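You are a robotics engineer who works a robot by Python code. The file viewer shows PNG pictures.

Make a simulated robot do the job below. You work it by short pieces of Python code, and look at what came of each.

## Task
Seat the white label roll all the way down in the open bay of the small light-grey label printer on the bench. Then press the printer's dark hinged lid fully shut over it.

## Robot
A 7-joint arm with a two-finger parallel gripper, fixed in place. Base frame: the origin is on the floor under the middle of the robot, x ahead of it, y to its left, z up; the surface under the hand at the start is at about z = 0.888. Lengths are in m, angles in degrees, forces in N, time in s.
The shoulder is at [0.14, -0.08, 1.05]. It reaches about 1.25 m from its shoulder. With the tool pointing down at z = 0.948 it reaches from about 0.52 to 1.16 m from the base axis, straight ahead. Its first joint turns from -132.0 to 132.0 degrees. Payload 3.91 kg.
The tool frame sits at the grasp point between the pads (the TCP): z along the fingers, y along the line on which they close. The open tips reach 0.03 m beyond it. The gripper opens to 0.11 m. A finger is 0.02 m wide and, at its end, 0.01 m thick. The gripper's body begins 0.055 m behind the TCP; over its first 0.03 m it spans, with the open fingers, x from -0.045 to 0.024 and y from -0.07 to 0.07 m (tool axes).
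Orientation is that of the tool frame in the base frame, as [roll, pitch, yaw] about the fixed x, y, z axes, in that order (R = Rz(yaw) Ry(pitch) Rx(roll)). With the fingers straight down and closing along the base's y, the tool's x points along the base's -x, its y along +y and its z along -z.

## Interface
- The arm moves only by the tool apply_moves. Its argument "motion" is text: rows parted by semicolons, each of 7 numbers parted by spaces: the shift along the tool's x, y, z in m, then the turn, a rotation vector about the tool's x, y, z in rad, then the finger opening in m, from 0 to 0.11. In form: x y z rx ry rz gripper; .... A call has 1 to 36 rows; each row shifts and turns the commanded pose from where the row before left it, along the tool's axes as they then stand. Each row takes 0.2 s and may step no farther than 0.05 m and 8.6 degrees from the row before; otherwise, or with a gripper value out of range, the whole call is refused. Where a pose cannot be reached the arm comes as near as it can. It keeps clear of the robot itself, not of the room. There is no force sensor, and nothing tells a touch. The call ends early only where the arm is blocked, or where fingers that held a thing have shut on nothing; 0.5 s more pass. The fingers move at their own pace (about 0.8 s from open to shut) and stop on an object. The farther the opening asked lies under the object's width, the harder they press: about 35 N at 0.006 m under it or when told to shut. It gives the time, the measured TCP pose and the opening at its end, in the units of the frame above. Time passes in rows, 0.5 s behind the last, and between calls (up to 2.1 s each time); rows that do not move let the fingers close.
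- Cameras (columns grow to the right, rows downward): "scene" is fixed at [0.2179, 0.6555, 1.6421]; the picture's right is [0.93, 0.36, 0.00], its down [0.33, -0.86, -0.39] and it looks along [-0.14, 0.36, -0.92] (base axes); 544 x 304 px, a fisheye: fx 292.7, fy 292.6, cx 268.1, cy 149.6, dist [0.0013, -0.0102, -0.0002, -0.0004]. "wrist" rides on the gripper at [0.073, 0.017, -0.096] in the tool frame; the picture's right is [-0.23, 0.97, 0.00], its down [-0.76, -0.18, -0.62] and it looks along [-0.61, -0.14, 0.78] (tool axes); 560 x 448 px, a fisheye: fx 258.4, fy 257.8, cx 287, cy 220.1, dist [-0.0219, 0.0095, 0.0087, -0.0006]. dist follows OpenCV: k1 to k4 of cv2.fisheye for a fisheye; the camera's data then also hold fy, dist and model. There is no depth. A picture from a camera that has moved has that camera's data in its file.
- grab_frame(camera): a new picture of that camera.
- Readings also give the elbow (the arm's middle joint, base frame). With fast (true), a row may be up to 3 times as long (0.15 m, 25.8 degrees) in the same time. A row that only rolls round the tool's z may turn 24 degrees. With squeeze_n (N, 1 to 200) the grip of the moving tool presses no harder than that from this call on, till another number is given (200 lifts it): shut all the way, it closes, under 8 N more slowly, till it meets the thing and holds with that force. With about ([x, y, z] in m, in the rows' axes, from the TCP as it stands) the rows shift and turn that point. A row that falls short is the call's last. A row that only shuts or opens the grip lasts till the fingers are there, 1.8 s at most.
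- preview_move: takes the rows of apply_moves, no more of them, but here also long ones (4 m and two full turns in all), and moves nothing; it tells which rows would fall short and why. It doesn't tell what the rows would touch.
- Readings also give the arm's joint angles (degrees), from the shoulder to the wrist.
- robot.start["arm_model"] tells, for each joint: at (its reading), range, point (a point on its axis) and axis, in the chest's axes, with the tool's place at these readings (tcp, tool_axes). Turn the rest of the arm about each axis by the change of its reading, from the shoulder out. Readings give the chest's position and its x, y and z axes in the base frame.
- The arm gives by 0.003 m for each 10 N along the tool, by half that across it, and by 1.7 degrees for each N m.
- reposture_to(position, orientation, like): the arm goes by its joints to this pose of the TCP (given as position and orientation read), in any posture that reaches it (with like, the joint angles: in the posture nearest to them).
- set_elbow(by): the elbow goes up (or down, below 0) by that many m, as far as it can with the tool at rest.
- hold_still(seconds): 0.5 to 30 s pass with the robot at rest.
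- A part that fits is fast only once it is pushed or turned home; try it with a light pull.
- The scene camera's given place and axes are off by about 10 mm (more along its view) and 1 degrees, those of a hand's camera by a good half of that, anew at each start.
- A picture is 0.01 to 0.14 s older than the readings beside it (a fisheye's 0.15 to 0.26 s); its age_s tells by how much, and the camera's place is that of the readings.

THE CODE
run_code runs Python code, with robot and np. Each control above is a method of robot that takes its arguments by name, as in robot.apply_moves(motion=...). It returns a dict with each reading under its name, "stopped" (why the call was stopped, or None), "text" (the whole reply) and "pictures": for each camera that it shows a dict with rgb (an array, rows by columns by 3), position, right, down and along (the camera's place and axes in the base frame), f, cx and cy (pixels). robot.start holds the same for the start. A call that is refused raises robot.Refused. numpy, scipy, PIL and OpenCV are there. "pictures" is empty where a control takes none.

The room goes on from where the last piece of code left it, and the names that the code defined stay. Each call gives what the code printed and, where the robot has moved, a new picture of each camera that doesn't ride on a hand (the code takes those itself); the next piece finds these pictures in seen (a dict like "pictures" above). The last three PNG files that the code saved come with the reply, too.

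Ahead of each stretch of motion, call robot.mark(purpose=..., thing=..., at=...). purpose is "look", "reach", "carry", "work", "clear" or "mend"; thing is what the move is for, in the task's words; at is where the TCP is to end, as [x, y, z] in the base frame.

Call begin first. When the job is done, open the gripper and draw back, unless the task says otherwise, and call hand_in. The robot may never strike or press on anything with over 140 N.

Request:
begin()

```text
The code runs in /workdir/runs/start0.
t: 0.0
position: [0.1993, 0.5744, 1.2497]
orientation: [-180.0, 0.0, -180.0]
finger_gap: 0.1098
joint angles: [-84.5, 13.4, 0.4, 94.4, -0.1, 72.1, 84.9]
elbow: [0.1553, 0.0894, 1.5644]
chest position: [0.1409, -0.0003, 1.05]
chest axes: [[1.0, 0.0, 0.0], [0.0, 1.0, 0.0], [0.0, 0.0, 1.0]]
at 0 s; pictures: scene
```

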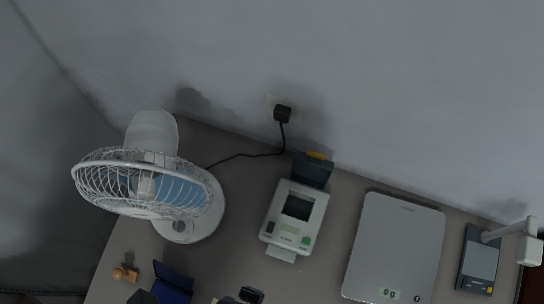

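```python
from PIL import Image
import cv2
print({k:v for k,v in robot.start.items() if k not in ('pictures',)})
s=robot.grab_frame(camera='scene'); w=robot.grab_frame(camera='wrist')
print(s['text']); print(w['text'])
S0=s['pictures']['scene']; W0=w['pictures']['wrist']
print({k:v for k,v in S0.items() if k!='rgb'});print({k:v for k,v in W0.items() if k!='rgb'})
def save(p,name,sc=2,box=None):
    im=Image.fromarray(p['rgb'] if isinstance(p,dict) else p)
    if box: im=im.crop(box)
    im.resize((im.width*sc,im.height*sc),Image.BICUBIC).save(name)
save(S0,'s.png',3); save(W0,'w.png',2)
```

```text
{'stopped': None, 'text': 't: 0.0\nposition: [0.1993, 0.5744, 1.2497]\norientation: [-180.0, 0.0, -180.0]\nfinger_gap: 0.1098\njoint angles: [-84.5, 13.4, 0.4, 94.4, -0.1, 72.1, 84.9]\nelbow: [0.1553, 0.0894, 1.5644]\nchest position: [0.1409, -0.0003, 1.05]\nchest axes: [[1.0, 0.0, 0.0], [0.0, 1.0, 0.0], [0.0, 0.0, 1.0]]', 't': 0.0, 'position': [0.1993, 0.5744, 1.2497], 'orientation': [-180.0, 0.0, -180.0], 'finger_gap': 0.1098, 'joint angles': [-84.5, 13.4, 0.4, 94.4, -0.1, 72.1, 84.9], 'elbow': [0.1553, 0.0894, 1.5644], 'chest position': [0.1409, -0.0003, 1.05], 'chest axes': [[1.0, 0.0, 0.0], [0.0, 1.0, 0.0], [0.0, 0.0, 1.0]], 'arm_model': {'at': [-84.5, 13.42, 0.39, 94.43, -0.1, 72.14, 84.92], 'range': [[-129.0, 129.0], [-84.0, 118.0], [-147.0, 147.0], [2.0, 147.0], [-164.0, 164.0], [-115.0, 115.0], [-172.0, 172.0]], 'point': [[0.0, -0.08, -0.1698], [0.0, -0.08, 0.0002], [0.0036, -0.0425, 0.158], [0.0158, 0.0881, 0.5159], [0.0306, 0.2532, 0.5093], [0.0593, 0.575, 0.4052], [0.0593, 0.575, 0.3352]], 'axis': [[0.0, 0.0, -1.0], [-0.9954, 0.0958, 0.0], [0.0222, 0.2311, 0.9727], [-0.996, 0.0892, 0.0016], [0.0844, 0.9481, -0.3066], [-0.9961, 0.0887, -0.0001], [0.0001, 0.0, -1.0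]], 'slides': [False, False, False, False, False, False, False], 'tcp': [0.0593, 0.575, 0.2002], 'tool_axes': [[-1.0, 0.0001, -0.0001], [0.0001, 1.0, 0.0], [0.0001, 0.0, -1.0]]}}
taken
taken
{'position': array([0.2179, 0.6555, 1.6421]), 'right': array([0.932 , 0.3626, 0.    ]), 'down': array([ 0.3337, -0.8578, -0.3909]), 'along': array([-0.1417,  0.3643, -0.9204]), 'f': 292.7, 'cx': 268.1, 'cy': 149.6, 'fy': 292.6, 'dist': array([ 0.0013, -0.0102, -0.0002, -0.0004]), 'model': 'fisheye', 'age_s': 0.188}
{'position': array([0.1266, 0.5927, 1.346 ]), 'right': array([0.2274, 0.9738, 0.0012]), 'down': array([ 0.7613, -0.1784,  0.6234]), 'along': array([ 0.6073, -0.1408, -0.7818]), 'f': 258.4, 'cx': 287.0, 'cy': 220.1, 'fy': 257.8, 'dist': array([-0.0219,  0.0095,  0.0087, -0.0006]), 'model': 'fisheye', 'age_s': 0.215}
at 0 s; pictures: s.png, w.png
```

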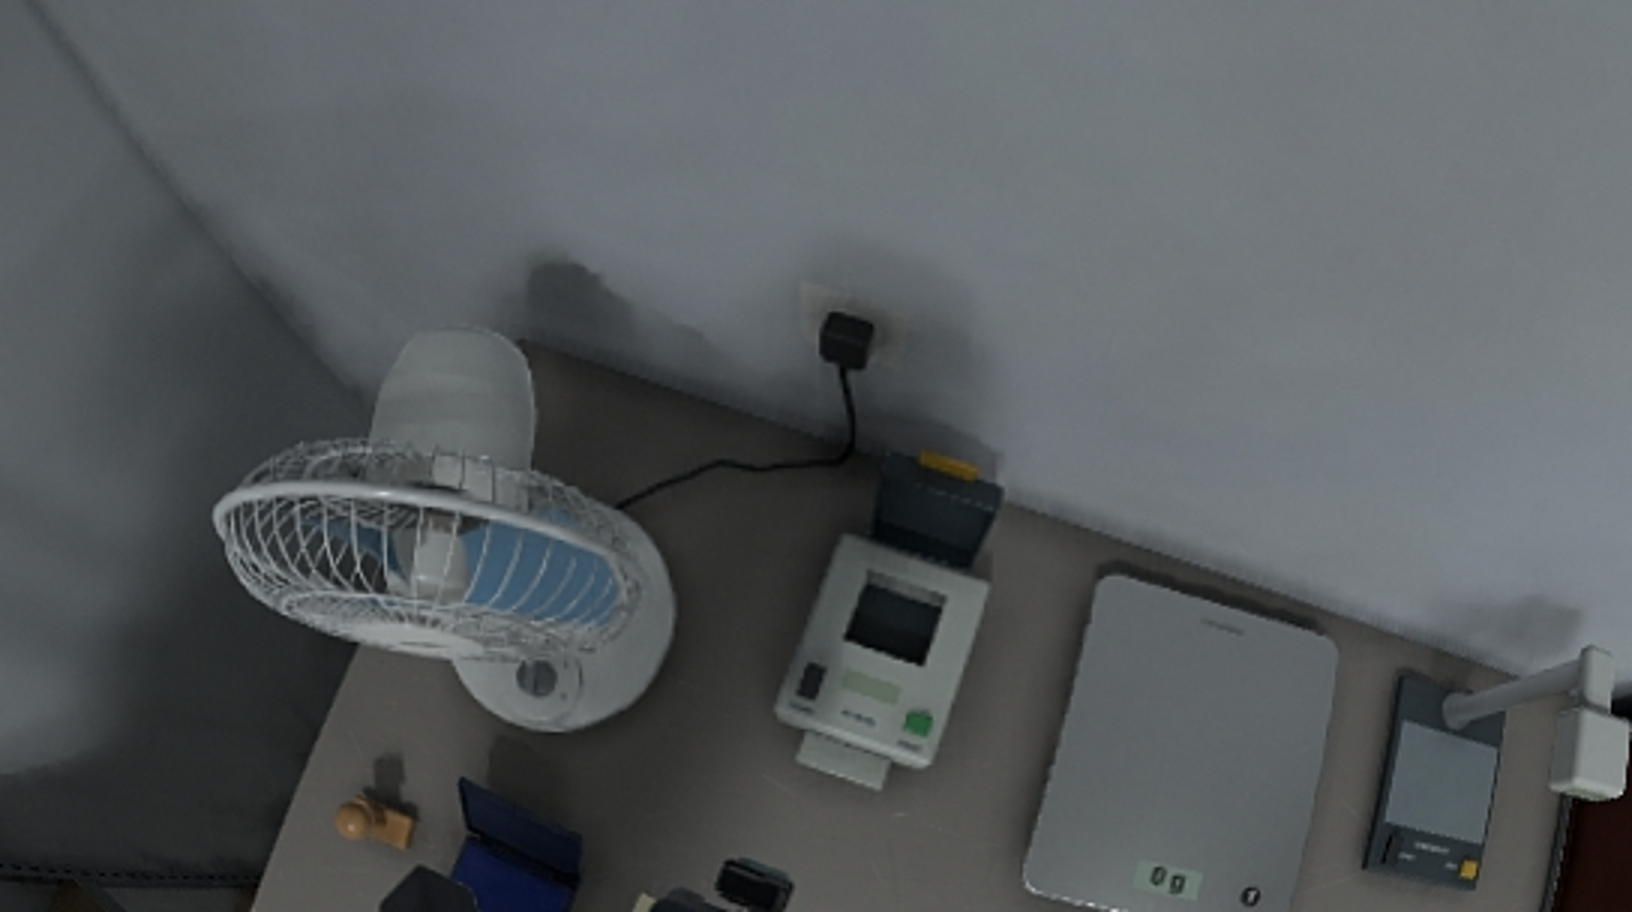

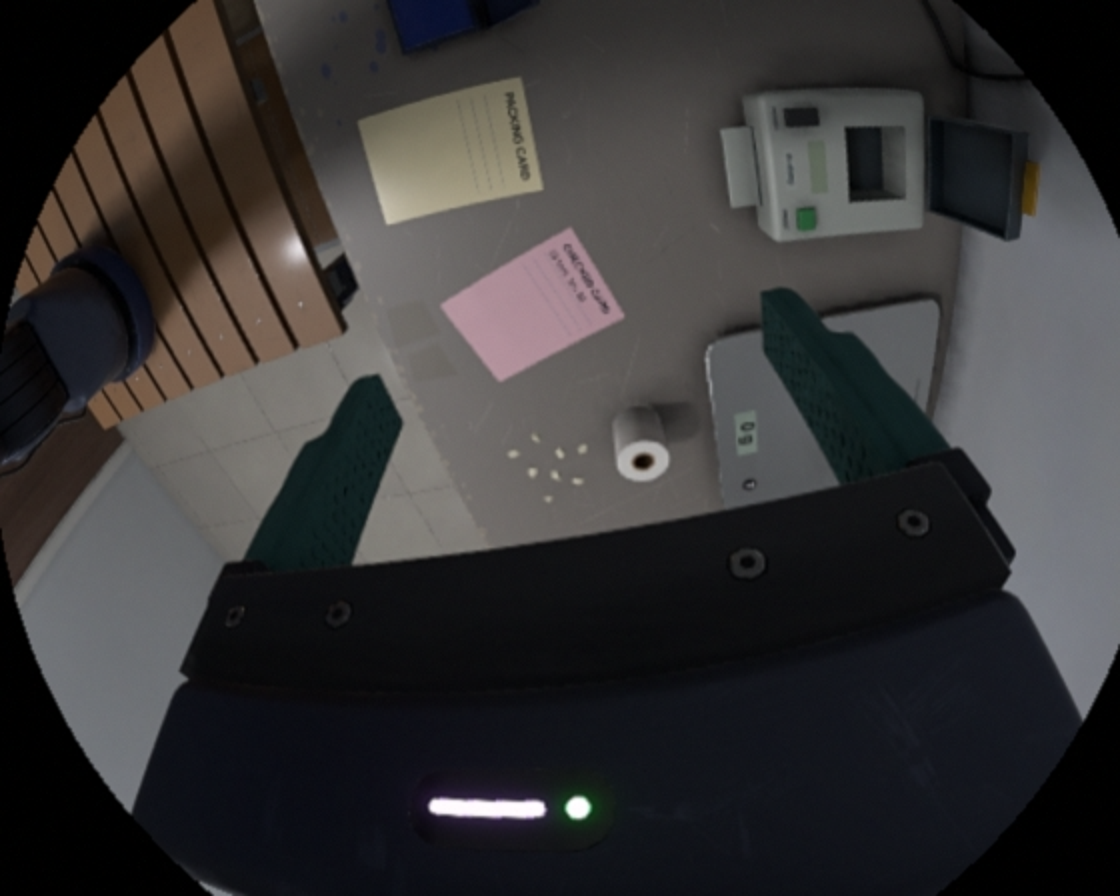

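```python
def ray(p,u,v):
    K=np.array([[p['f'],0,p['cx']],[0,p['fy'],p['cy']],[0,0,1.]])
    x,y=cv2.fisheye.undistortPoints(np.array([[[u,v]]],float),K,np.array(p['dist'],float))[0,0]
    d=x*np.array(p['right'])+y*np.array(p['down'])+np.array(p['along'])
    return np.array(p['position']),d/np.linalg.norm(d)
def onz(p,u,v,z):
    o,d=ray(p,u,v); return o+d*(z-o[2])/d[2]
def proj(p,X):
    X=np.atleast_2d(X)-p['position']
    c=np.stack([X@p['right'],X@p['down'],X@p['along']],1)
    r=np.hypot(c[:,0],c[:,1]); th=np.arctan2(r,c[:,2]); k=p['dist']
    td=th*(1+k[0]*th**2+k[1]*th**4+k[2]*th**6+k[3]*th**8)
    return np.stack([p['cx']+p['f']*td*c[:,0]/r,p['cy']+p['fy']*td*c[:,1]/r],1)
def tri(obs):
    A=np.zeros((3,3));b=np.zeros(3);rs=[]
    for p,u,v in obs:
        o,d=ray(p,u,v);M=np.eye(3)-np.outer(d,d);A+=M;b+=M@o;rs.append((o,M))
    X=np.linalg.solve(A,b)
    return X,[np.linalg.norm(M@(X-o)) for o,M in rs]
from PIL import ImageDraw
def crop(p,name,box,sc=8,gam=1.0,pts=None,step=10):
    a=p['rgb'].astype(float)/255
    a=(a**gam*255).astype(np.uint8)
    im=Image.fromarray(a).crop(box); im=im.resize((im.width*sc,im.height*sc),Image.BICUBIC)
    d=ImageDraw.Draw(im)
    for u in range((box[0]//step+1)*step,box[2],step):
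        x=(u-box[0]+.5)*sc; d.line([(x,0),(x,8)],fill=(255,255,0)); d.text((x+2,8),str(u),fill=(255,255,0))
    for v in range((box[1]//step+1)*step,box[3],step):
        y=(v-box[1]+.5)*sc; d.line([(0,y),(8,y)],fill=(255,255,0)); d.text((10,y-4),str(v),fill=(255,255,0))
    if pts is not None:
        for u,v in pts:
            x=(u-box[0]+.5)*sc;y=(v-box[1]+.5)*sc; d.ellipse([x-2,y-2,x+2,y+2],fill=(255,0,0))
    im.save(name)
crop(S0,'a.png',(245,140,345,270),8,0.7)
crop(W0,'b.png',(350,30,530,135),7,0.7)
crop(W0,'c.png',(290,185,360,255),12,0.8)
```

```text
at 0 s; pictures: a.png, b.png, c.png
```

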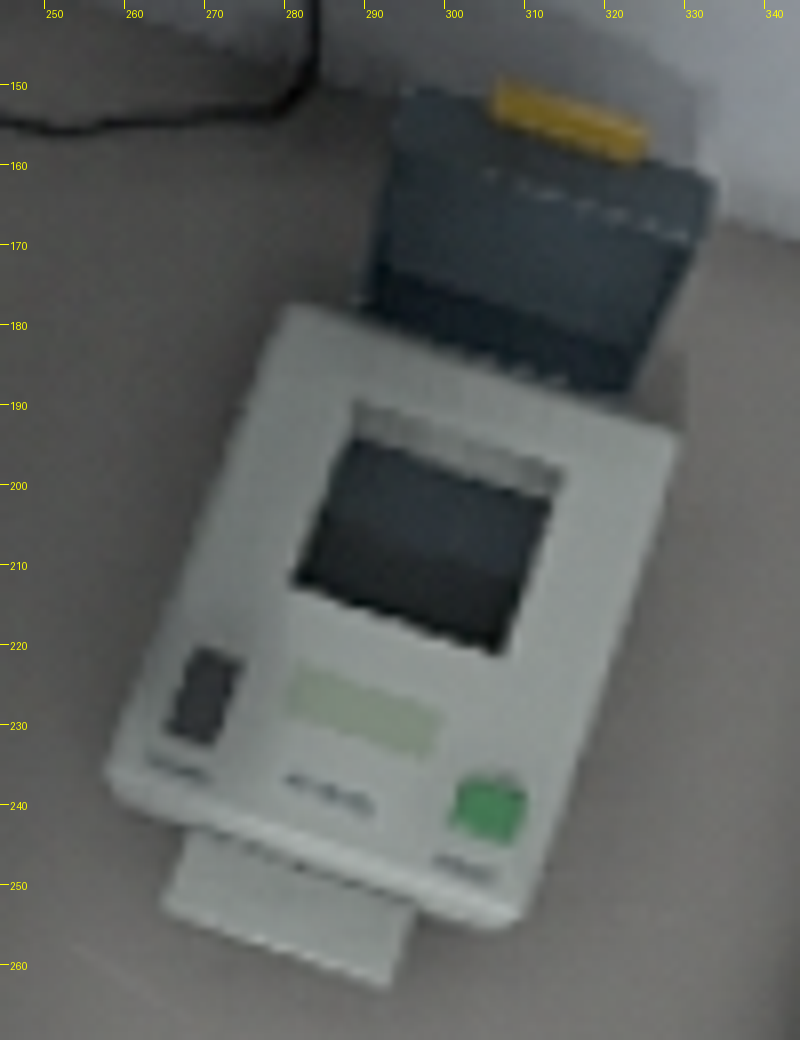

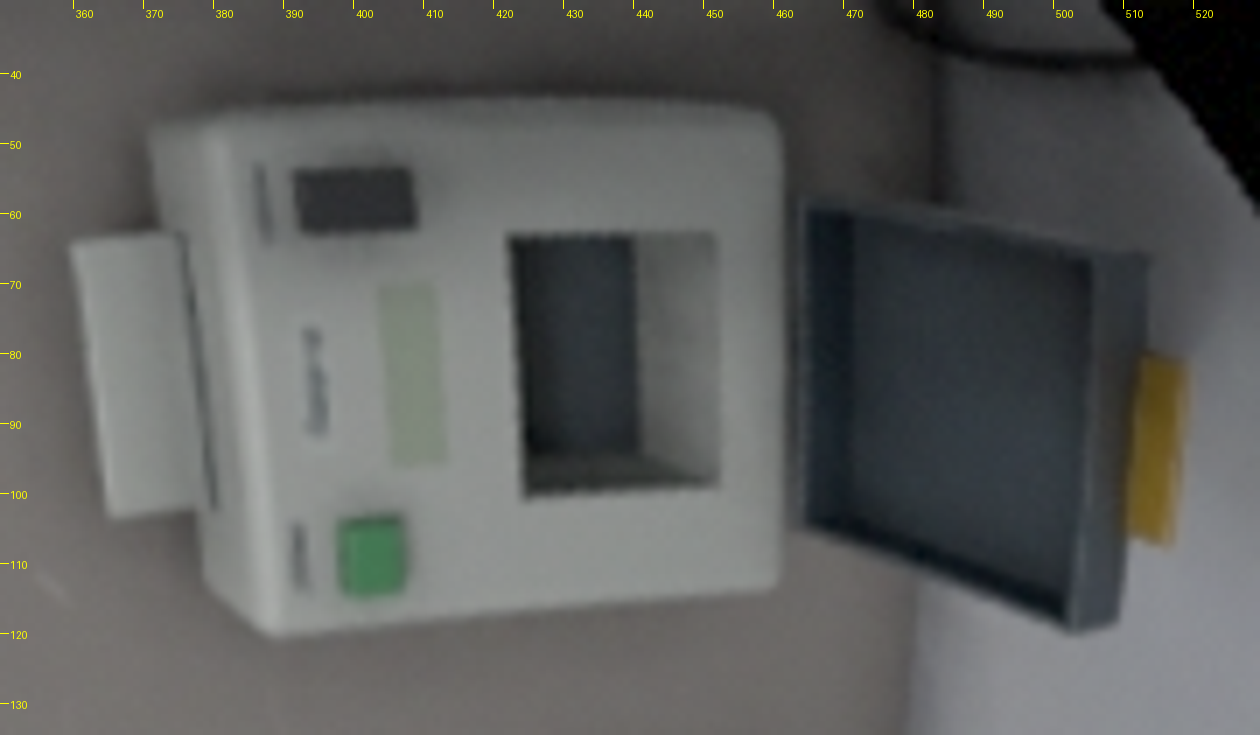

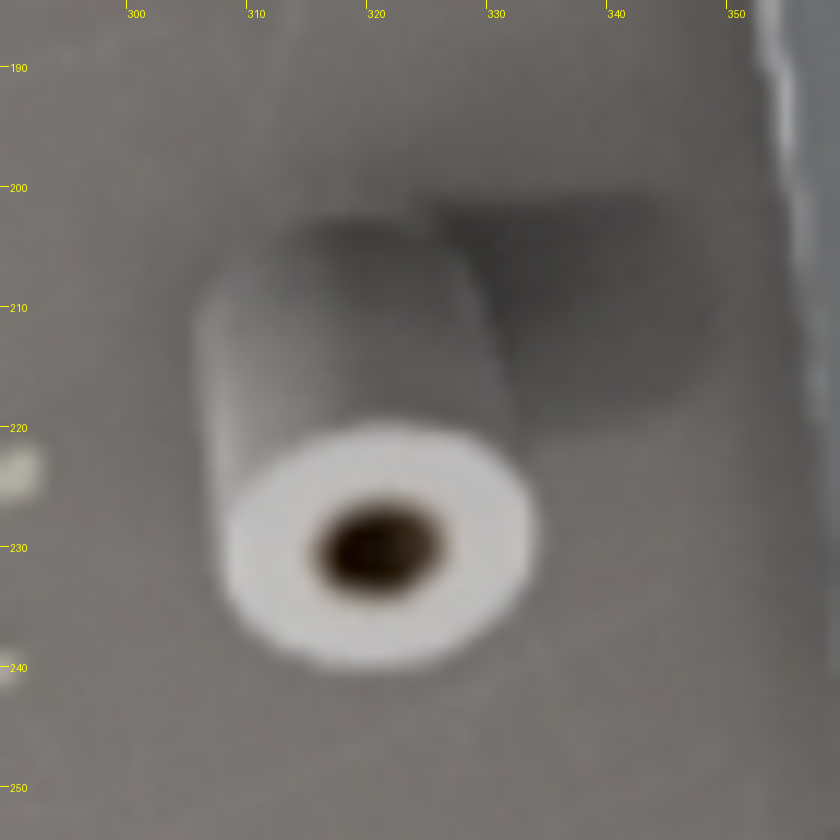

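```python
np.set_printoptions(precision=4,suppress=True)
def cs(x,y): return (245+x/8-.5,140+y/8-.5)
def cw(x,y): return (350+x/7-.5,30+y/7-.5)
pairs={'bayFL':((290,583),(507,235)),'bayFR':((503,657),(523,500)),'bayBR':((566,468),(719,486)),'bayBL':((355,398),(717,232)),
'green':((489,810),(372,557)),'rocker':((204,697),(355,200)),'lcd':((363,709),(412,374)),'trayL':((162,907),(70,243)),'trayR':((388,990),(110,520)),
'lidR':((698,240),(1073,631)),'lidR2':((717,180),(1118,623)),'tab':((570,120),(1158,450)),'bodyBR':((682,432),(778,588))}
for k,(a,b) in pairs.items():
    print(k,*tri([(S0,*cs(*a)),(W0,*cw(*b))]))
def cr(x,y): return (290+x/12-.5,185+y/12-.5)
for z in (0.93,0.94,0.95,0.96):
    print(z,[onz(W0,*cr(*q),z) for q in [(379,549),(224,560),(537,535),(385,420),(370,672)]])
print([onz(W0,*cr(*q),0.888) for q in [(350,215),(193,325),(490,305)]])
```

```text
bayFL [0.187  0.7946 0.947 ] [np.float64(0.012756545543850813), np.float64(0.012756545543850804)]
bayFR [0.2563 0.8004 0.9327] [np.float64(0.013366222432467734), np.float64(0.013366222432467764)]
bayBR [0.2557 0.8633 0.9309] [np.float64(0.012446279594266417), np.float64(0.012446279594266035)]
bayBL [0.186  0.8552 0.9466] [np.float64(0.011692698504582513), np.float64(0.011692698504582578)]
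green [0.2681 0.7558 0.9324] [np.float64(0.014334463724707107), np.float64(0.014334463724706849)]
rocker [0.176  0.7516 0.9581] [np.float64(0.012781668431863675), np.float64(0.01278166843186372)]
lcd [0.2211 0.7692 0.938 ] [np.float64(0.013437681477385154), np.float64(0.01343768147738521)]
trayL [0.1854 0.6932 0.9197] [np.float64(0.014544439159786279), np.float64(0.014544439159786118)]
trayR [0.2613 0.6971 0.8952] [np.float64(0.015371405271368158), np.float64(0.015371405271368335)]
lidR [0.2659 0.9136 1.0206] [np.float64(0.010856071349781919), np.float64(0.01085607134978203)]
lidR2 [0.2665 0.9354 1.015 ] [np.float64(0.01070602295509305), np.float64(0.010706022955093316)]
tab [0.2199 0.9317 1.0263] [np.float64(0.010147341807421542), np.float64(0.01014734180742154)]
bodyBR [0.2885 0.8906 0.9216] [np.float64(0.01243642512956655), np.float64(0.012436425129566386)]
0.93 [array([0.4935, 0.5825, 0.93  ]), array([0.4896, 0.555 , 0.93  ]), array([0.497 , 0.6109, 0.93  ]), array([0.4645, 0.5878, 0.93  ]), array([0.5231, 0.5766, 0.93  ])]
0.94 [array([0.4847, 0.5827, 0.94  ]), array([0.4809, 0.5559, 0.94  ]), array([0.4881, 0.6104, 0.94  ]), array([0.4564, 0.5879, 0.94  ]), array([0.5136, 0.577 , 0.94  ])]
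0.95 [array([0.4759, 0.583 , 0.95  ]), array([0.4722, 0.5568, 0.95  ]), array([0.4792, 0.61  , 0.95  ]), array([0.4483, 0.588 , 0.95  ]), array([0.504 , 0.5773, 0.95  ])]
0.96 [array([0.4671, 0.5832, 0.96  ]), array([0.4635, 0.5577, 0.96  ]), array([0.4703, 0.6096, 0.96  ]), array([0.4402, 0.5882, 0.96  ]), array([0.4945, 0.5777, 0.96  ])]
[array([0.4502, 0.5881, 0.888 ]), array([0.4682, 0.5558, 0.888 ]), array([0.4761, 0.6105, 0.888 ])]
at 0 s; pictures: none, as the robot has not moved
```

```python
for z in (0.94,0.955,0.97):
  for nm,p,f,i in (('S',S0,cs,0),('W',W0,cw,1)):
    P=np.array([onz(p,*f(*pairs[k][i]),z) for k in ('bayFL','bayFR','bayBR','bayBL')])
    print(z,nm,P.mean(0),np.linalg.norm(P-np.roll(P,-1,0),axis=1),np.degrees(np.arctan2(*(np.roll(P,-1,0)-P)[:,[1,0]].T)))
# bay depth from wrist: corner BR top and floor
for z in (0.94,0.955,0.97):
    T=onz(W0,*cw(719,486),z)
    for d in (0.03,0.035,0.04,0.045,0.05): print(z,d,proj(W0,T-[0,0,d]),cw(640,455))
crop(W0,'b.png',(100,120,520,360),3,0.5,step=20)
```

```text
0.94 S [0.2319 0.8222 0.94  ] [0.0685 0.0629 0.0692 0.062 ] [   0.9207   90.9368 -178.3911  -88.4472]
0.94 W [0.2096 0.8343 0.94  ] [0.0668 0.0596 0.0664 0.0606] [  0.1151  90.6384 179.2548 -89.7676]
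0.955 S [0.2316 0.8186 0.955 ] [0.0671 0.0615 0.0677 0.0607] [   0.9207   90.9368 -178.3911  -88.4472]
0.955 W [0.2066 0.8254 0.955 ] [0.0644 0.0574 0.064  0.0584] [  0.1151  90.6384 179.2548 -89.7676]
0.97 S [0.2313 0.815  0.97  ] [0.0656 0.0602 0.0663 0.0594] [   0.9207   90.9368 -178.3911  -88.4472]
0.97 W [0.2035 0.8165 0.97  ] [0.0619 0.0552 0.0615 0.0562] [  0.1151  90.6384 179.2548 -89.7676]
0.94 0.03 [[443.771   95.0499]] (440.92857142857144, 94.5)
0.94 0.035 [[442.4332  94.4478]] (440.92857142857144, 94.5)
0.94 0.04 [[441.1152  93.8582]] (440.92857142857144, 94.5)
0.94 0.045 [[439.8164  93.2807]] (440.92857142857144, 94.5)
0.94 0.05 [[438.5367  92.7152]] (440.92857142857144, 94.5)
0.955 0.03 [[443.4613  94.9102]] (440.92857142857144, 94.5)
0.955 0.035 [[442.0773  94.2882]] (440.92857142857144, 94.5)
0.955 0.04 [[440.7145  93.6797]] (440.92857142857144, 94.5)
0.955 0.045 [[439.3724  93.0842]] (440.92857142857144, 94.5)
0.955 0.05 [[438.0507  92.5014]] (440.92857142857144, 94.5)
0.97 0.03 [[443.1281  94.7601]] (440.92857142857144, 94.5)
0.97 0.035 [[441.6947  94.1169]] (440.92857142857144, 94.5)
0.97 0.04 [[440.284   93.4882]] (440.92857142857144, 94.5)
0.97 0.045 [[438.8955  92.8735]] (440.92857142857144, 94.5)
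0.97 0.05 [[437.5289  92.2723]] (440.92857142857144, 94.5)
at 0 s; pictures: b.png
```

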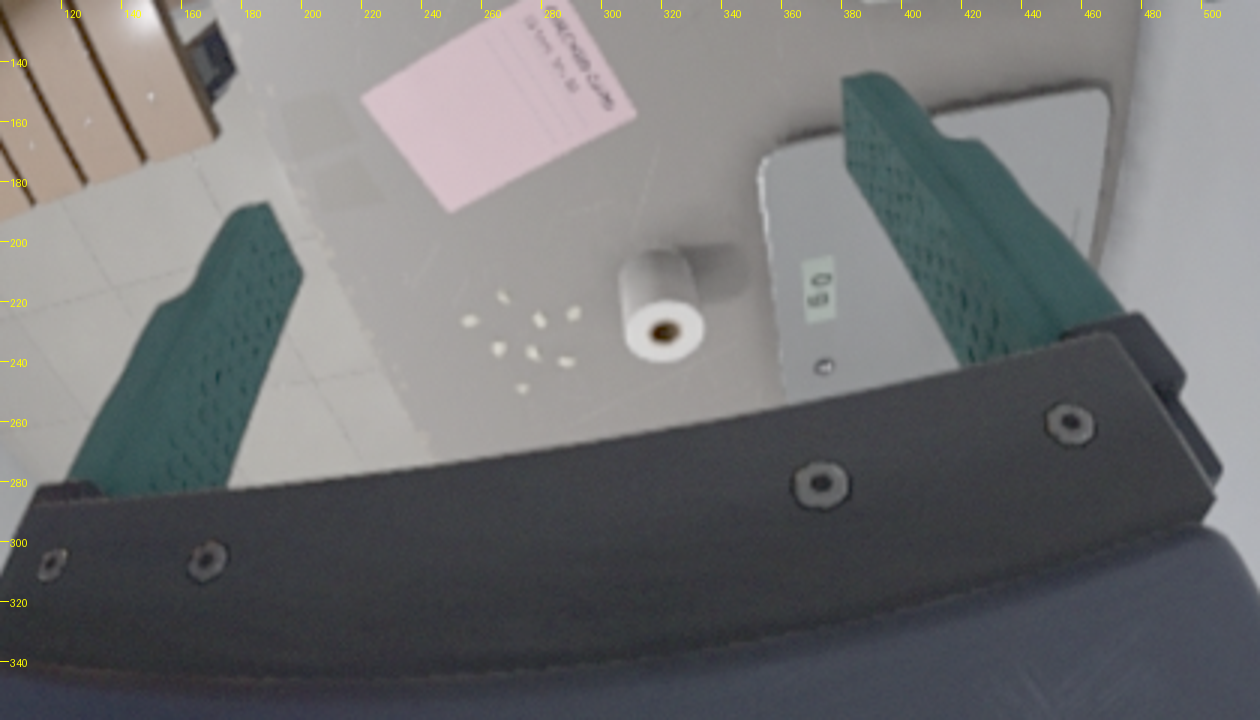

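```python
from scipy.spatial.transform import Rotation as Ro
def Rx(a): return Ro.from_euler('x',a,degrees=True).as_matrix()
def Ry(a): return Ro.from_euler('y',a,degrees=True).as_matrix()
def Rz(a): return Ro.from_euler('z',a,degrees=True).as_matrix()
def pose(r): return np.array(r['position']),Ro.from_euler('xyz',r['orientation'],degrees=True).as_matrix()
R0=np.diag([-1.,1,-1])
cmd=[np.array([0.2,0.575,1.25]),R0.copy()]
def rows(path,start=None):
    p,R=start or cmd; out=[]
    for q,Q,g in path:
        t=R.T@(q-p); r=Ro.from_matrix(R.T@Q).as_rotvec()
        assert np.linalg.norm(t)<=0.05 and np.degrees(np.linalg.norm(r))<=8.59,(len(out),t,np.degrees(np.linalg.norm(r)))
        out.append(' '.join('%.6f'%v for v in [*t,*r,g])); p,R=q,Q
    return '; '.join(out)
views=[(W0,*pose(robot.start))]
def go(path,pic=True,**kw):
    r=robot.apply_moves(motion=rows(path),**kw)
    cmd[0],cmd[1]=path[-1][0].copy(),path[-1][1].copy()
    print(r['text']); p,R=pose(r)
    print('stopped',r['stopped'],'err',p-cmd[0],np.degrees(Ro.from_matrix(R@cmd[1].T).as_rotvec()))
    if pic:
        W=robot.grab_frame(camera='wrist')['pictures']['wrist']; views.append((W,p,R))
    return r
p0,Rs=pose(robot.start)
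camT=Rs.T@(W0['position']-p0); camR=Rs.T@np.stack([W0['right'],W0['down'],W0['along']],1)
def vcam(p,R,cT=None,cR=None,rgb=None):
    cT=camT if cT is None else cT; cR=camR if cR is None else cR
    d=dict(W0); M=R@cR; d.update(position=p+R@cT,right=M[:,0],down=M[:,1],along=M[:,2])
    if rgb is not None: d['rgb']=rgb
    return d
print(camT,camR)
print(proj(vcam(np.zeros(3),np.eye(3)),np.array([[.01,-.055,.03],[-.01,-.055,.03],[.01,.055,.03],[-.01,.055,.03]])))
phi=25
roll=np.array([0.478,0.583,0.918])
Rg=Ry(-(90-phi))@Rz(180)@R0
pre=roll-Rg[:,2]*0.095+np.array([0,0,0.015])
mid=np.array([0.265,0.60,1.14]); Rm=Ry(-15)@Rz(95)@R0
def ease(n):
    # trapezoid profile
    v=np.minimum(np.minimum(np.arange(1,n+1),np.arange(n,0,-1)),2.5); return np.cumsum(v)/v.sum()
path1=[(cmd[0]+(mid-cmd[0])*s,Ry(-15*s)@Rz(95*s)@R0,0.11) for s in ease(13)]
path2=[(mid+(pre-mid)*s,Ry(-15-(75-phi)*s)@Rz(95+85*s)@R0,0.11) for s in ease(14)]
print(pre,Rg)
print(robot.preview_move(motion=rows(path1+path2))['text'])
T=np.array([roll,[0.215,0.83,0.95],[0.215,0.93,1.03]])
print(proj(vcam(mid,Rm),T),proj(vcam(pre,Rg),T))
```

```text
[ 0.0727  0.0183 -0.0963] [[-0.2274 -0.7613 -0.6073]
 [ 0.9738 -0.1784 -0.1408]
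 [-0.0012 -0.6234  0.7818]]
[[191.7892 190.3704]
 [204.5839 215.8906]
 [378.0057 151.7027]
 [379.5007 182.2253]]
[0.3919 0.583  0.9731] [[ 0.4226 -0.      0.9063]
 [-0.     -1.      0.    ]
 [ 0.9063 -0.     -0.4226]]
every row is in reach
[[185.1096 108.2173]
 [368.0755 257.7879]
 [359.2911 331.5127]] [[288.887  154.8701]
 [ 46.1956 448.7675]
 [-63.7143 422.5074]]
at 0 s; pictures: scene
```

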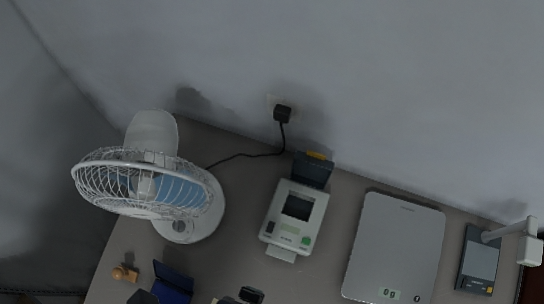

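```python
T=np.array([roll,[0.18,0.80,0.95],[0.25,0.80,0.95],[0.25,0.86,0.95],[0.18,0.86,0.95],[0.215,0.93,1.03]])
for m,yw,tl in [([0.25,0.62,1.17],90,5),([0.25,0.64,1.17],100,5),([0.25,0.66,1.17],100,0),([0.25,0.66,1.15],110,5),([0.26,0.64,1.14],130,10),([0.27,0.64,1.13],150,15),([0.28,0.63,1.12],165,20)]:
    print(m,yw,tl,proj(vcam(np.array(m),Ry(-tl)@Rz(yw)@R0),T).round().astype(int).tolist())
```

```text
[0.25, 0.62, 1.17] 90 5 [[153, 117], [368, 212], [324, 217], [329, 244], [369, 239], [355, 303]]
[0.25, 0.64, 1.17] 100 5 [[147, 83], [350, 211], [304, 211], [305, 240], [346, 240], [324, 303]]
[0.25, 0.66, 1.17] 100 0 [[126, 76], [338, 198], [291, 200], [293, 231], [336, 229], [317, 295]]
[0.25, 0.66, 1.15] 110 5 [[142, 47], [335, 217], [286, 209], [282, 240], [326, 246], [294, 310]]
[0.26, 0.64, 1.14] 130 10 [[185, 18], [305, 248], [262, 227], [247, 253], [286, 272], [239, 322]]
[0.27, 0.64, 1.13] 150 15 [[239, 0], [268, 266], [234, 232], [210, 252], [242, 283], [181, 318]]
[0.28, 0.63, 1.12] 165 20 [[275, 12], [231, 282], [205, 241], [176, 254], [201, 291], [133, 312]]
at 0 s; pictures: none, as the robot has not moved
```

```python
mid=np.array([0.25,0.64,1.16])
c0=cmd[0].copy()
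path1=[(c0+(mid-c0)*s,Ry(-5*s*s)@Rz(92*s)@R0,0.11) for s in ease(13)]
robot.mark(purpose='reach',thing='white label roll',at=[0.458,0.583,0.928])
r=go(path1)
print(r['pictures'].keys())
save(views[-1][0],'w.png',2)
```

```text
t: 3.1
position: [0.25, 0.6396, 1.1604]
orientation: [-175.1, -0.2, -87.9]
finger_gap: 0.1098
joint angles: [-73.5, 23.4, 12.4, 91.4, -10.7, 65.6, -2.8]
elbow: [0.2017, 0.169, 1.5302]
joints allow a turn about the tool's z of: [190.0, -210.0]
chest position: [0.1409, -0.0002, 1.05]
chest axes: [[1.0, 0.0, 0.0], [0.0, 1.0, 0.0], [0.0, 0.0, 1.0]]
stopped None err [ 0.     -0.0004  0.0004] [-0.0292  0.096   0.1073]
dict_keys([])
at 3 s; pictures: scene, w.png
```

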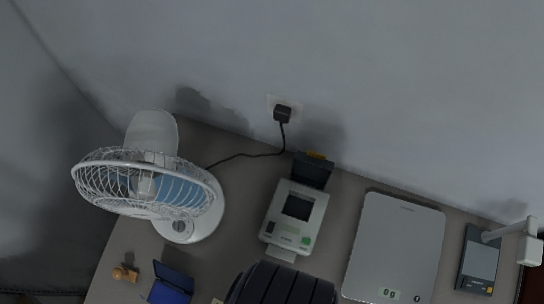

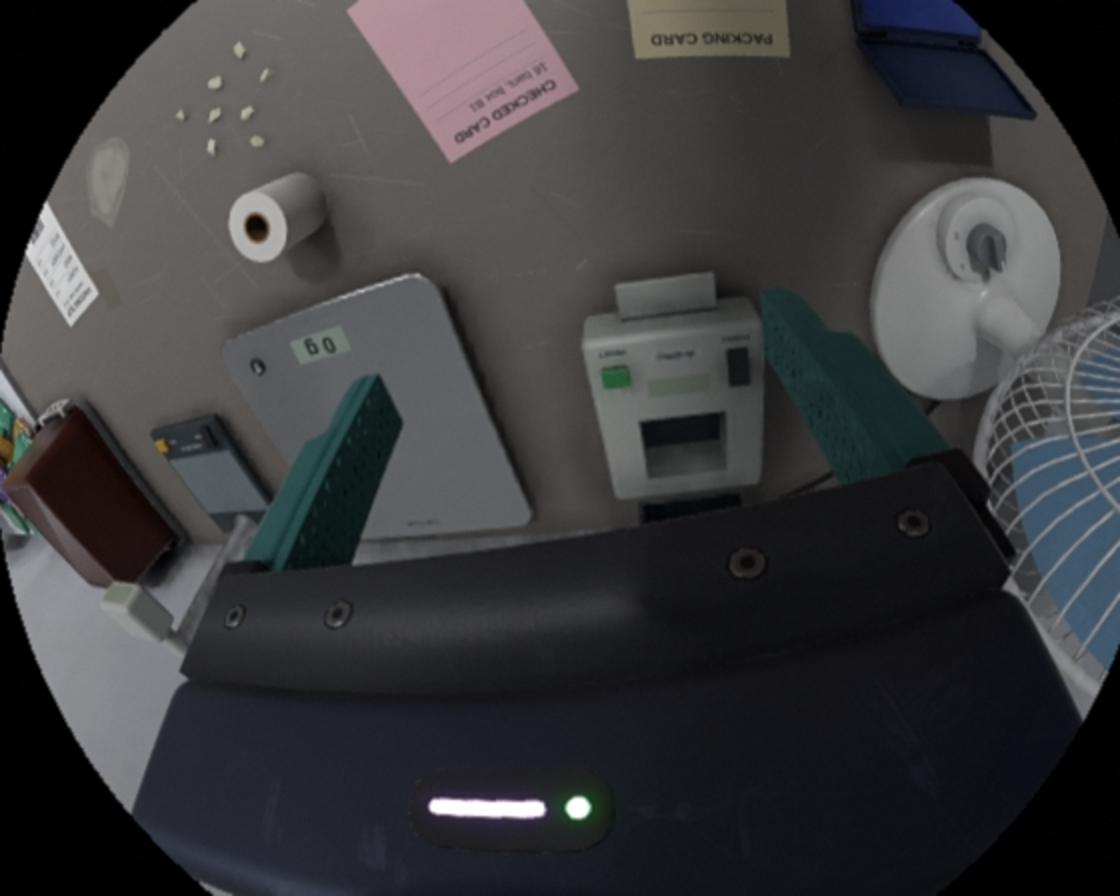

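```python
W1=views[1][0]
crop(W1,'a.png',(280,125,400,270),8,0.7)
crop(W1,'b.png',(80,10,180,140),8,0.8)
crop(W0,'c.png',(245,195,345,260),10,0.8)
```

```text
at 3 s; pictures: a.png, b.png, c.png
```

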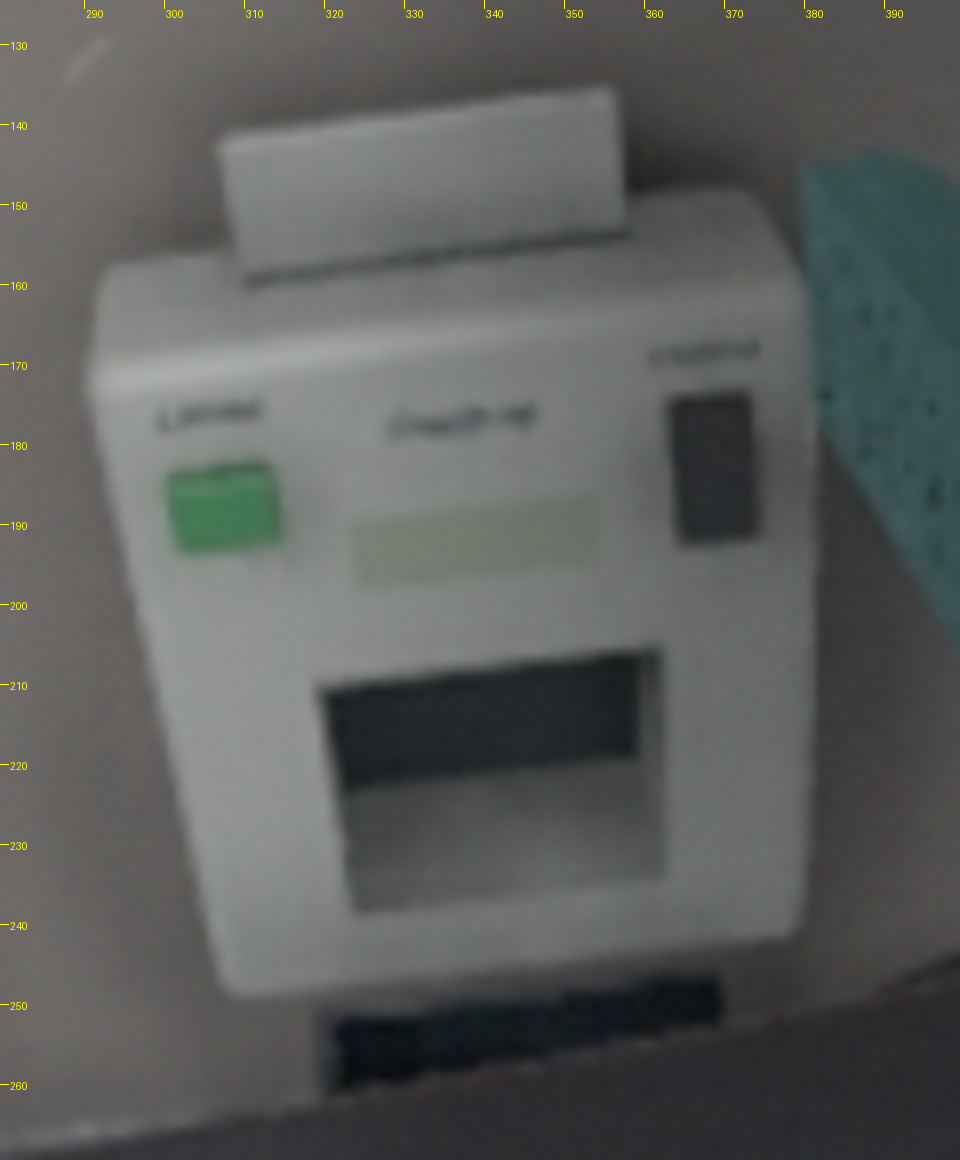

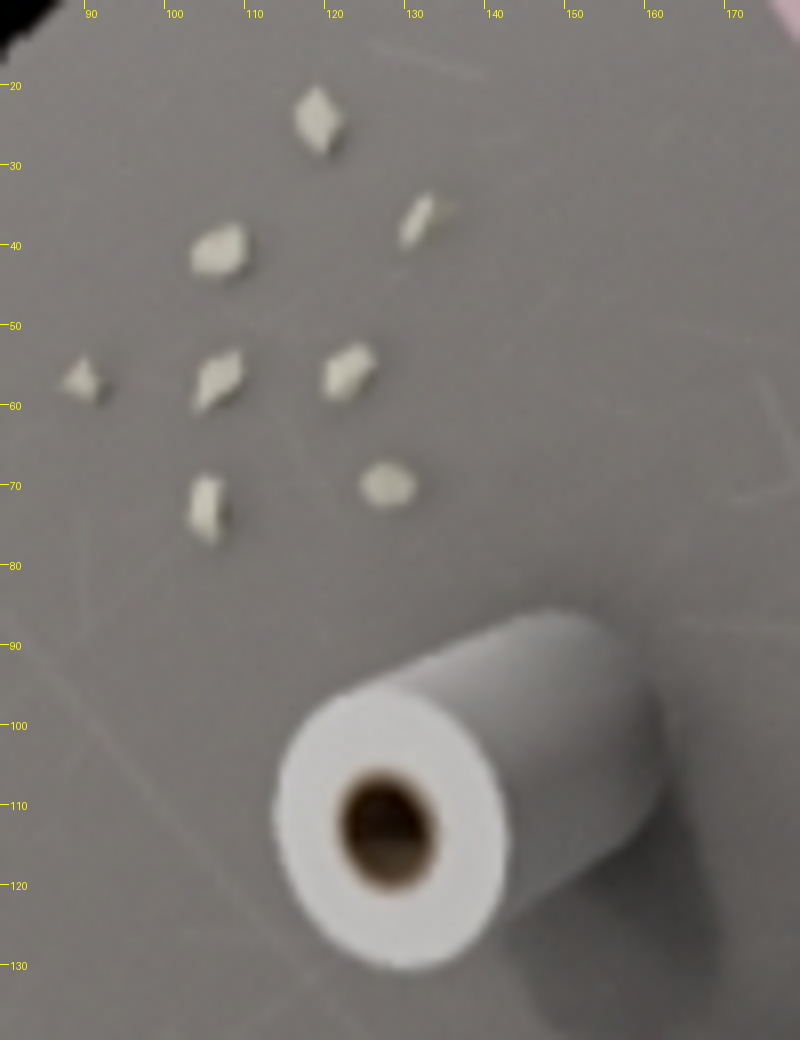

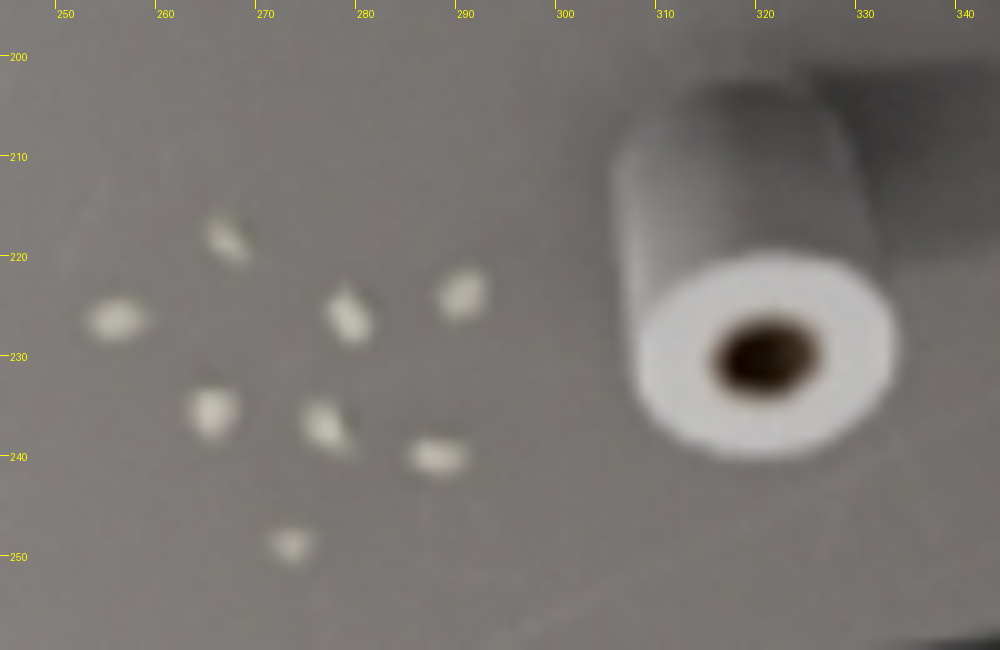

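```python
crop(W1,'a.png',(165,0,405,95),6,0.8)
crop(W0,'b.png',(170,30,320,200),6,0.8)
crop(W1,'c.png',(160,135,420,225),6,0.6)
```

```text
at 3 s; pictures: a.png, b.png, c.png
```

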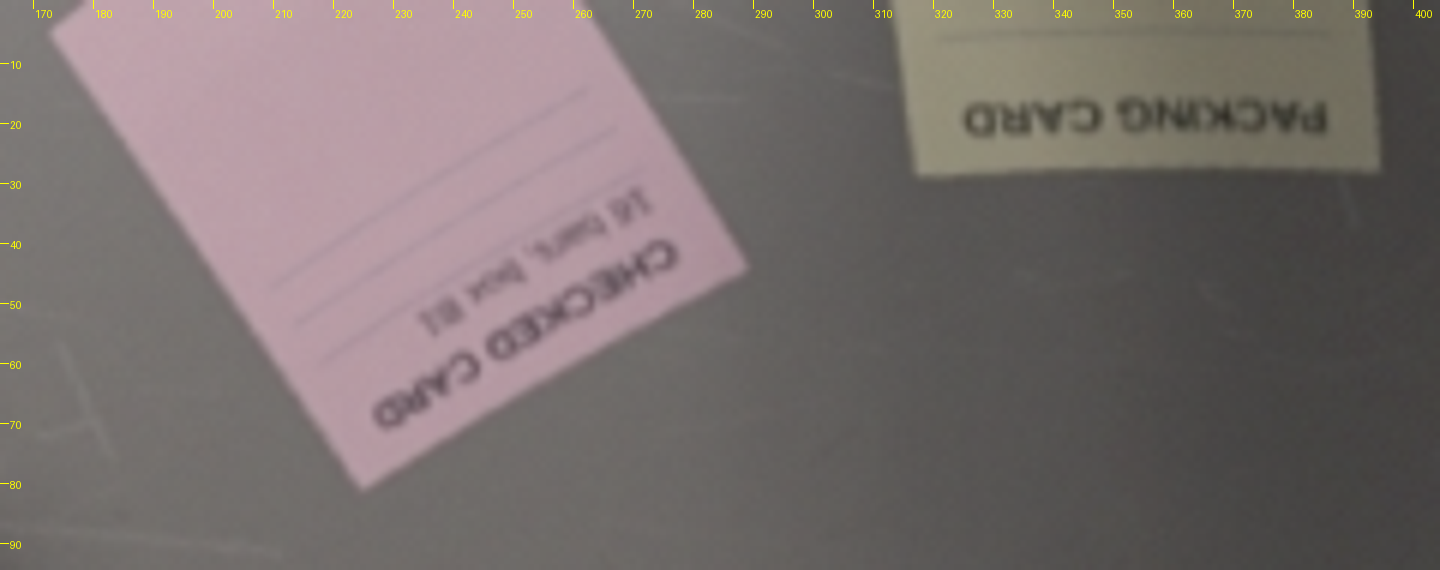

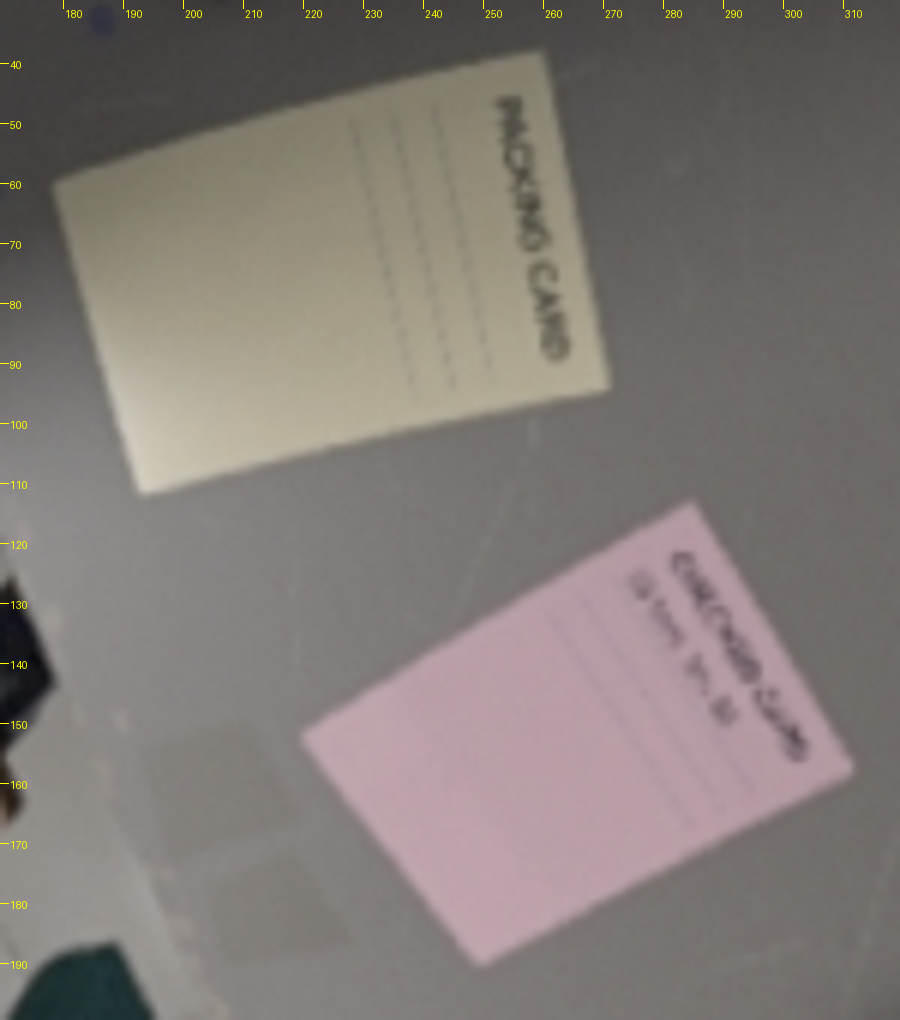

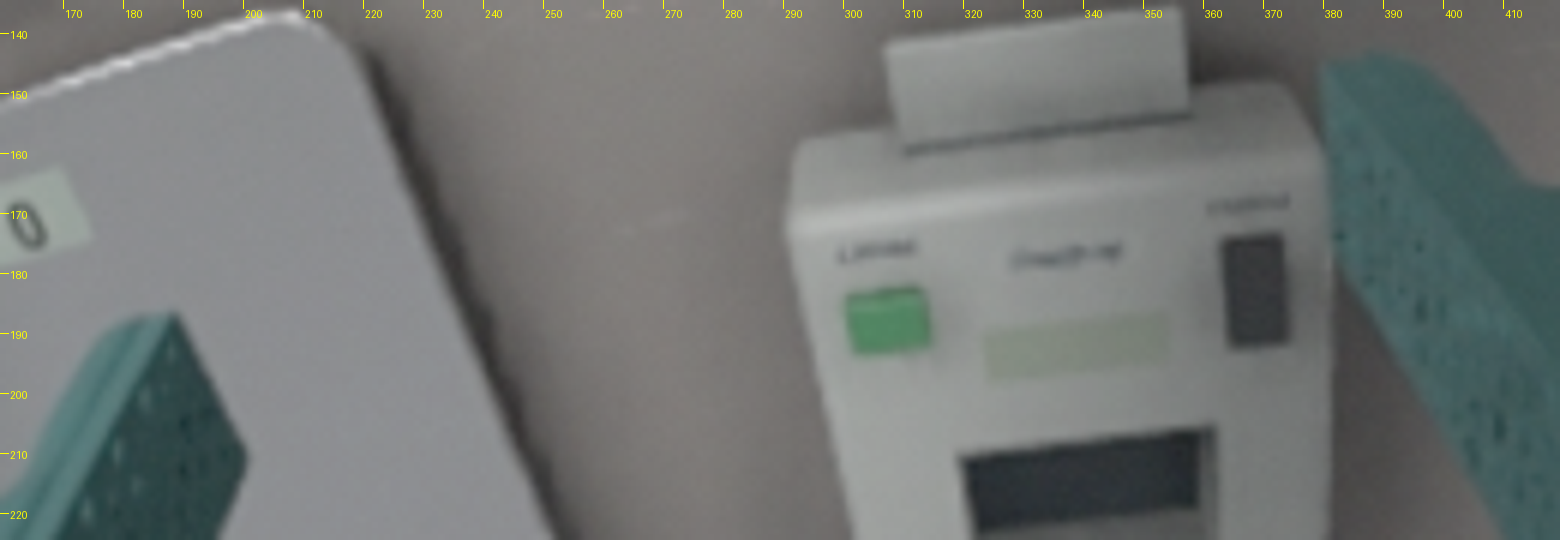

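```python
from scipy.optimize import least_squares
def C(x0,y0,sc): return lambda x,y:(x0+x/sc-.5,y0+y/sc-.5)
obs={}
def add(vi,f,**kw):
    for k,q in kw.items(): obs.setdefault(k,{})[vi]=f(*q)
add(0,cw,bayFL=(507,235),bayFR=(523,500),bayBR=(719,486),bayBL=(717,232),lcd=(412,374),trayL=(70,243),trayR=(110,520),green=(374,559),floorBL=(634,233))
add(1,C(280,125,8),bayFL=(663,647),bayFR=(317,686),bayBR=(353,914),bayBL=(666,877),lcd=(477,542),trayL=(615,86),trayR=(218,137),green=(225,513),floorBL=(638,756))
add(0,C(245,195,10),c1=(117,320),c2=(226,241),c3=(213,411),c4=(349,318),c5=(325,425),c6=(292,545),c7=(463,295),c8=(438,457),rolltop=(767,358))
add(1,C(80,10,8),c1=(318,120),c2=(423,219),c3=(220,251),c4=(348,371),c5=(220,379),c6=(83,381),c7=(388,485),c8=(207,507),rolltop=(389,829))
add(0,C(170,30,6),y1=(544,49),y2=(611,389),p1=(692,499),p2=(856,770),p3=(480,968))
add(1,C(165,0,6),y1=(1381,172),y2=(916,177),p1=(750,268),p2=(362,492),p3=(49,33))
fing=[((1,-1),(188.8,186.7)),((-1,-1),(200.7,210.4)),((1,1),(379.8,145.3)),((-1,1),(381.8,175.5))]
ztab=['y1','y2','p1','p2','p3']
ztop=['bayFL','bayFR','bayBR','bayBL','lcd']
def bundle(usef=1.0,verbose=True):
    keys=[k for k in obs if len(obs[k])>1]
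    X0=np.array([tri([(views[i][0],*uv) for i,uv in obs[k].items()])[0] for k in keys])
    nv=len(views)
    def cams(x):
        cT=camT+x[:3]; cR=Ro.from_rotvec(x[3:6]).as_matrix()@camR
        D=x[8:8+6*nv].reshape(nv,6)
        return cT,cR,[vcam(p+D[i,:3],Ro.from_rotvec(D[i,3:]).as_matrix()@R,cT,cR,W['rgb']) for i,(W,p,R) in enumerate(views)]
    def res(x,full=False):
        cT,cR,cs_=cams(x); X=dict(zip(keys,x[8+6*nv:].reshape(-1,3))); o=[];rep={}
        for k in keys:
            for i,uv in obs[k].items():
                e=proj(cs_[i],X[k])[0]-uv; o+=list(e/0.4); rep.setdefault(k,[]).append(round(float(np.hypot(*e)),2))
        tc=vcam(np.zeros(3),np.eye(3),cT,cR)
        for (a,b),uv in fing:
            e=proj(tc,np.array([a*(.01+x[6]),b*.055,.03+x[7]]))[0]-uv; o+=list(e/1.0*usef); rep.setdefault('f',[]).append(e.round(1))
        o+=list(x[:3]/0.005)+list(x[3:6]/0.012)+[x[6]/0.001,x[7]/0.001]
        D=x[8:8+6*nv].reshape(nv,6); o+=list((D[:,:3]/0.0005).ravel())+list((D[:,3:]/0.0015).ravel())
        o+=[(X[k][2]-0.8885)/0.002 for k in ztab]
        zm=np.mean([X[k][2] for k in ztab]); o+=[(X[k][2]-zm)/0.0003 for k in ztab]
        zm=np.mean([X[k][2] for k in ztop]); o+=[(X[k][2]-zm)/0.0004 for k in ztop]
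        return (X,rep) if full else np.array(o)
    s=least_squares(res,np.r_[np.zeros(8+6*nv),X0.ravel()],x_scale=0.001,loss='soft_l1',f_scale=2)
    X,rep=res(s.x,True)
    sd=np.sqrt(np.diag(np.linalg.inv(s.jac.T@s.jac)))
    print('dT',s.x[:3],'dR',np.degrees(s.x[3:6]),s.x[6:8],'cost',s.cost,'sd',sd[:3],np.degrees(sd[3:6]),rep['f'])
    if verbose:
        for j,k in enumerate(keys): print(k,X[k],sd[8+6*nv+3*j:][:3],rep[k])
    return X,*cams(s.x)
X,cT,cR,CC=bundle(0.01,False); print(X['rolltop'],X['bayFL'])
X,cT,cR,CC=bundle()
```

```text
dT [-0.0032  0.0013 -0.0038] dR [-0.3389 -0.1985  0.0009] [-0. -0.] cost 23.10926986641129 sd [0.0015 0.0025 0.004 ] [0.3207 0.1439 0.6787] [array([-0.5, -3.6]), array([ 0.3, -1.8]), array([-7.9, -2. ]), array([-7.8, -1.6])]
[0.4906 0.5889 0.9439] [0.1797 0.8099 0.9415]
dT [-0.0046 -0.0028  0.0011] dR [-0.8343 -0.14   -0.1545] [-0.0007 -0.0007] cost 28.003424503129324 sd [0.0006 0.0008 0.0012] [0.1533 0.1253 0.3042] [array([-0.2, -0.4]), array([0.2, 0.7]), array([-0.3,  0.1]), array([-0.9, -0.6])]
bayFL [0.1807 0.8105 0.9372] [0.0015 0.0018 0.0025] [0.24, 0.24]
bayFR [0.2482 0.8109 0.9372] [0.0015 0.0018 0.0025] [0.13, 0.11]
bayBR [0.2476 0.8719 0.9372] [0.0019 0.0022 0.0025] [0.08, 0.07]
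bayBL [0.1804 0.8717 0.9371] [0.0019 0.0022 0.0025] [0.25, 0.25]
lcd [0.2146 0.7818 0.9372] [0.0013 0.0016 0.0025] [0.23, 0.21]
trayL [0.1793 0.7079 0.9078] [0.001  0.0015 0.0038] [0.18, 0.16]
trayR [0.2512 0.7084 0.9081] [0.0011 0.0017 0.0044] [0.28, 0.23]
green [0.259  0.7658 0.9426] [0.0013 0.0022 0.0038] [0.06, 0.05]
floorBL [0.1832 0.8628 0.9089] [0.0019 0.0038 0.005 ] [0.86, 0.88]
c1 [0.4954 0.4422 0.8809] [0.0144 0.0071 0.0194] [0.15, 0.11]
c2 [0.4761 0.4746 0.8841] [0.0132 0.0054 0.0189] [0.3, 0.23]
c3 [0.5373 0.4532 0.8707] [0.0241 0.0094 0.0291] [0.01, 0.0]
c4 [0.5019 0.497  0.8877] [0.0193 0.0057 0.025 ] [0.23, 0.17]
c5 [0.5592 0.4765 0.8578] [0.035  0.0104 0.0411] [0.17, 0.13]
c6 [0.6072 0.4549 0.8494] [0.0571 0.0176 0.0603] [0.11, 0.08]
c7 [0.502  0.5237 0.887 ] [0.0186 0.0041 0.0241] [0.14, 0.1]
c8 [0.5394 0.5095 0.899 ] [0.0391 0.0084 0.0439] [0.2, 0.15]
rolltop [0.4808 0.5893 0.9507] [0.0127 0.0021 0.0147] [0.03, 0.02]
y1 [0.1043 0.5581 0.8881] [0.001  0.0011 0.0009] [0.05, 0.05]
y2 [0.2092 0.5518 0.8881] [0.001  0.0008 0.0009] [0.2, 0.14]
p1 [0.2488 0.567  0.8881] [0.001  0.0009 0.0009] [0.45, 0.29]
p2 [0.349  0.5988 0.8881] [0.0011 0.0012 0.0009] [0.36, 0.24]
p3 [0.3934 0.4584 0.8881] [0.0017 0.0016 0.0009] [0.01, 0.01]
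at 3 s; pictures: none, as the robot has not moved
```

```python
f1=C(80,10,8); f0=cr
top={0:[f0(*q) for q in [(224,560),(537,535),(385,420),(370,672)]],1:[f1(*q) for q in [(272,815),(510,845),(380,686),(402,970)]]}
base={0:[f0(350,215)],1:[f1(*q) for q in [(555,609),(620,640),(665,735),(640,825)]]}
def fitroll(CC):
    def res(x):
        o=[]
        for i in top:
            o+=[np.linalg.norm(onz(CC[i],*q,x[2])[:2]-x[:2])-x[3] for q in top[i]]
        for i in base:
            o+=[np.linalg.norm(onz(CC[i],*q,0.888)[:2]-x[:2])-x[3] for q in base[i]]
        return np.array(o)
    s=least_squares(res,[0.48,0.59,0.95,0.027]); print(s.x,s.fun); return s.x
rf=fitroll(CC)
```

```text
[0.4839 0.5894 0.9477 0.0277] [-0.0007 -0.0006  0.001   0.0008  0.0001  0.     -0.0003 -0.0001  0.0009
  0.0002 -0.0004 -0.0005 -0.0004]
at 3 s; pictures: none, as the robot has not moved
```

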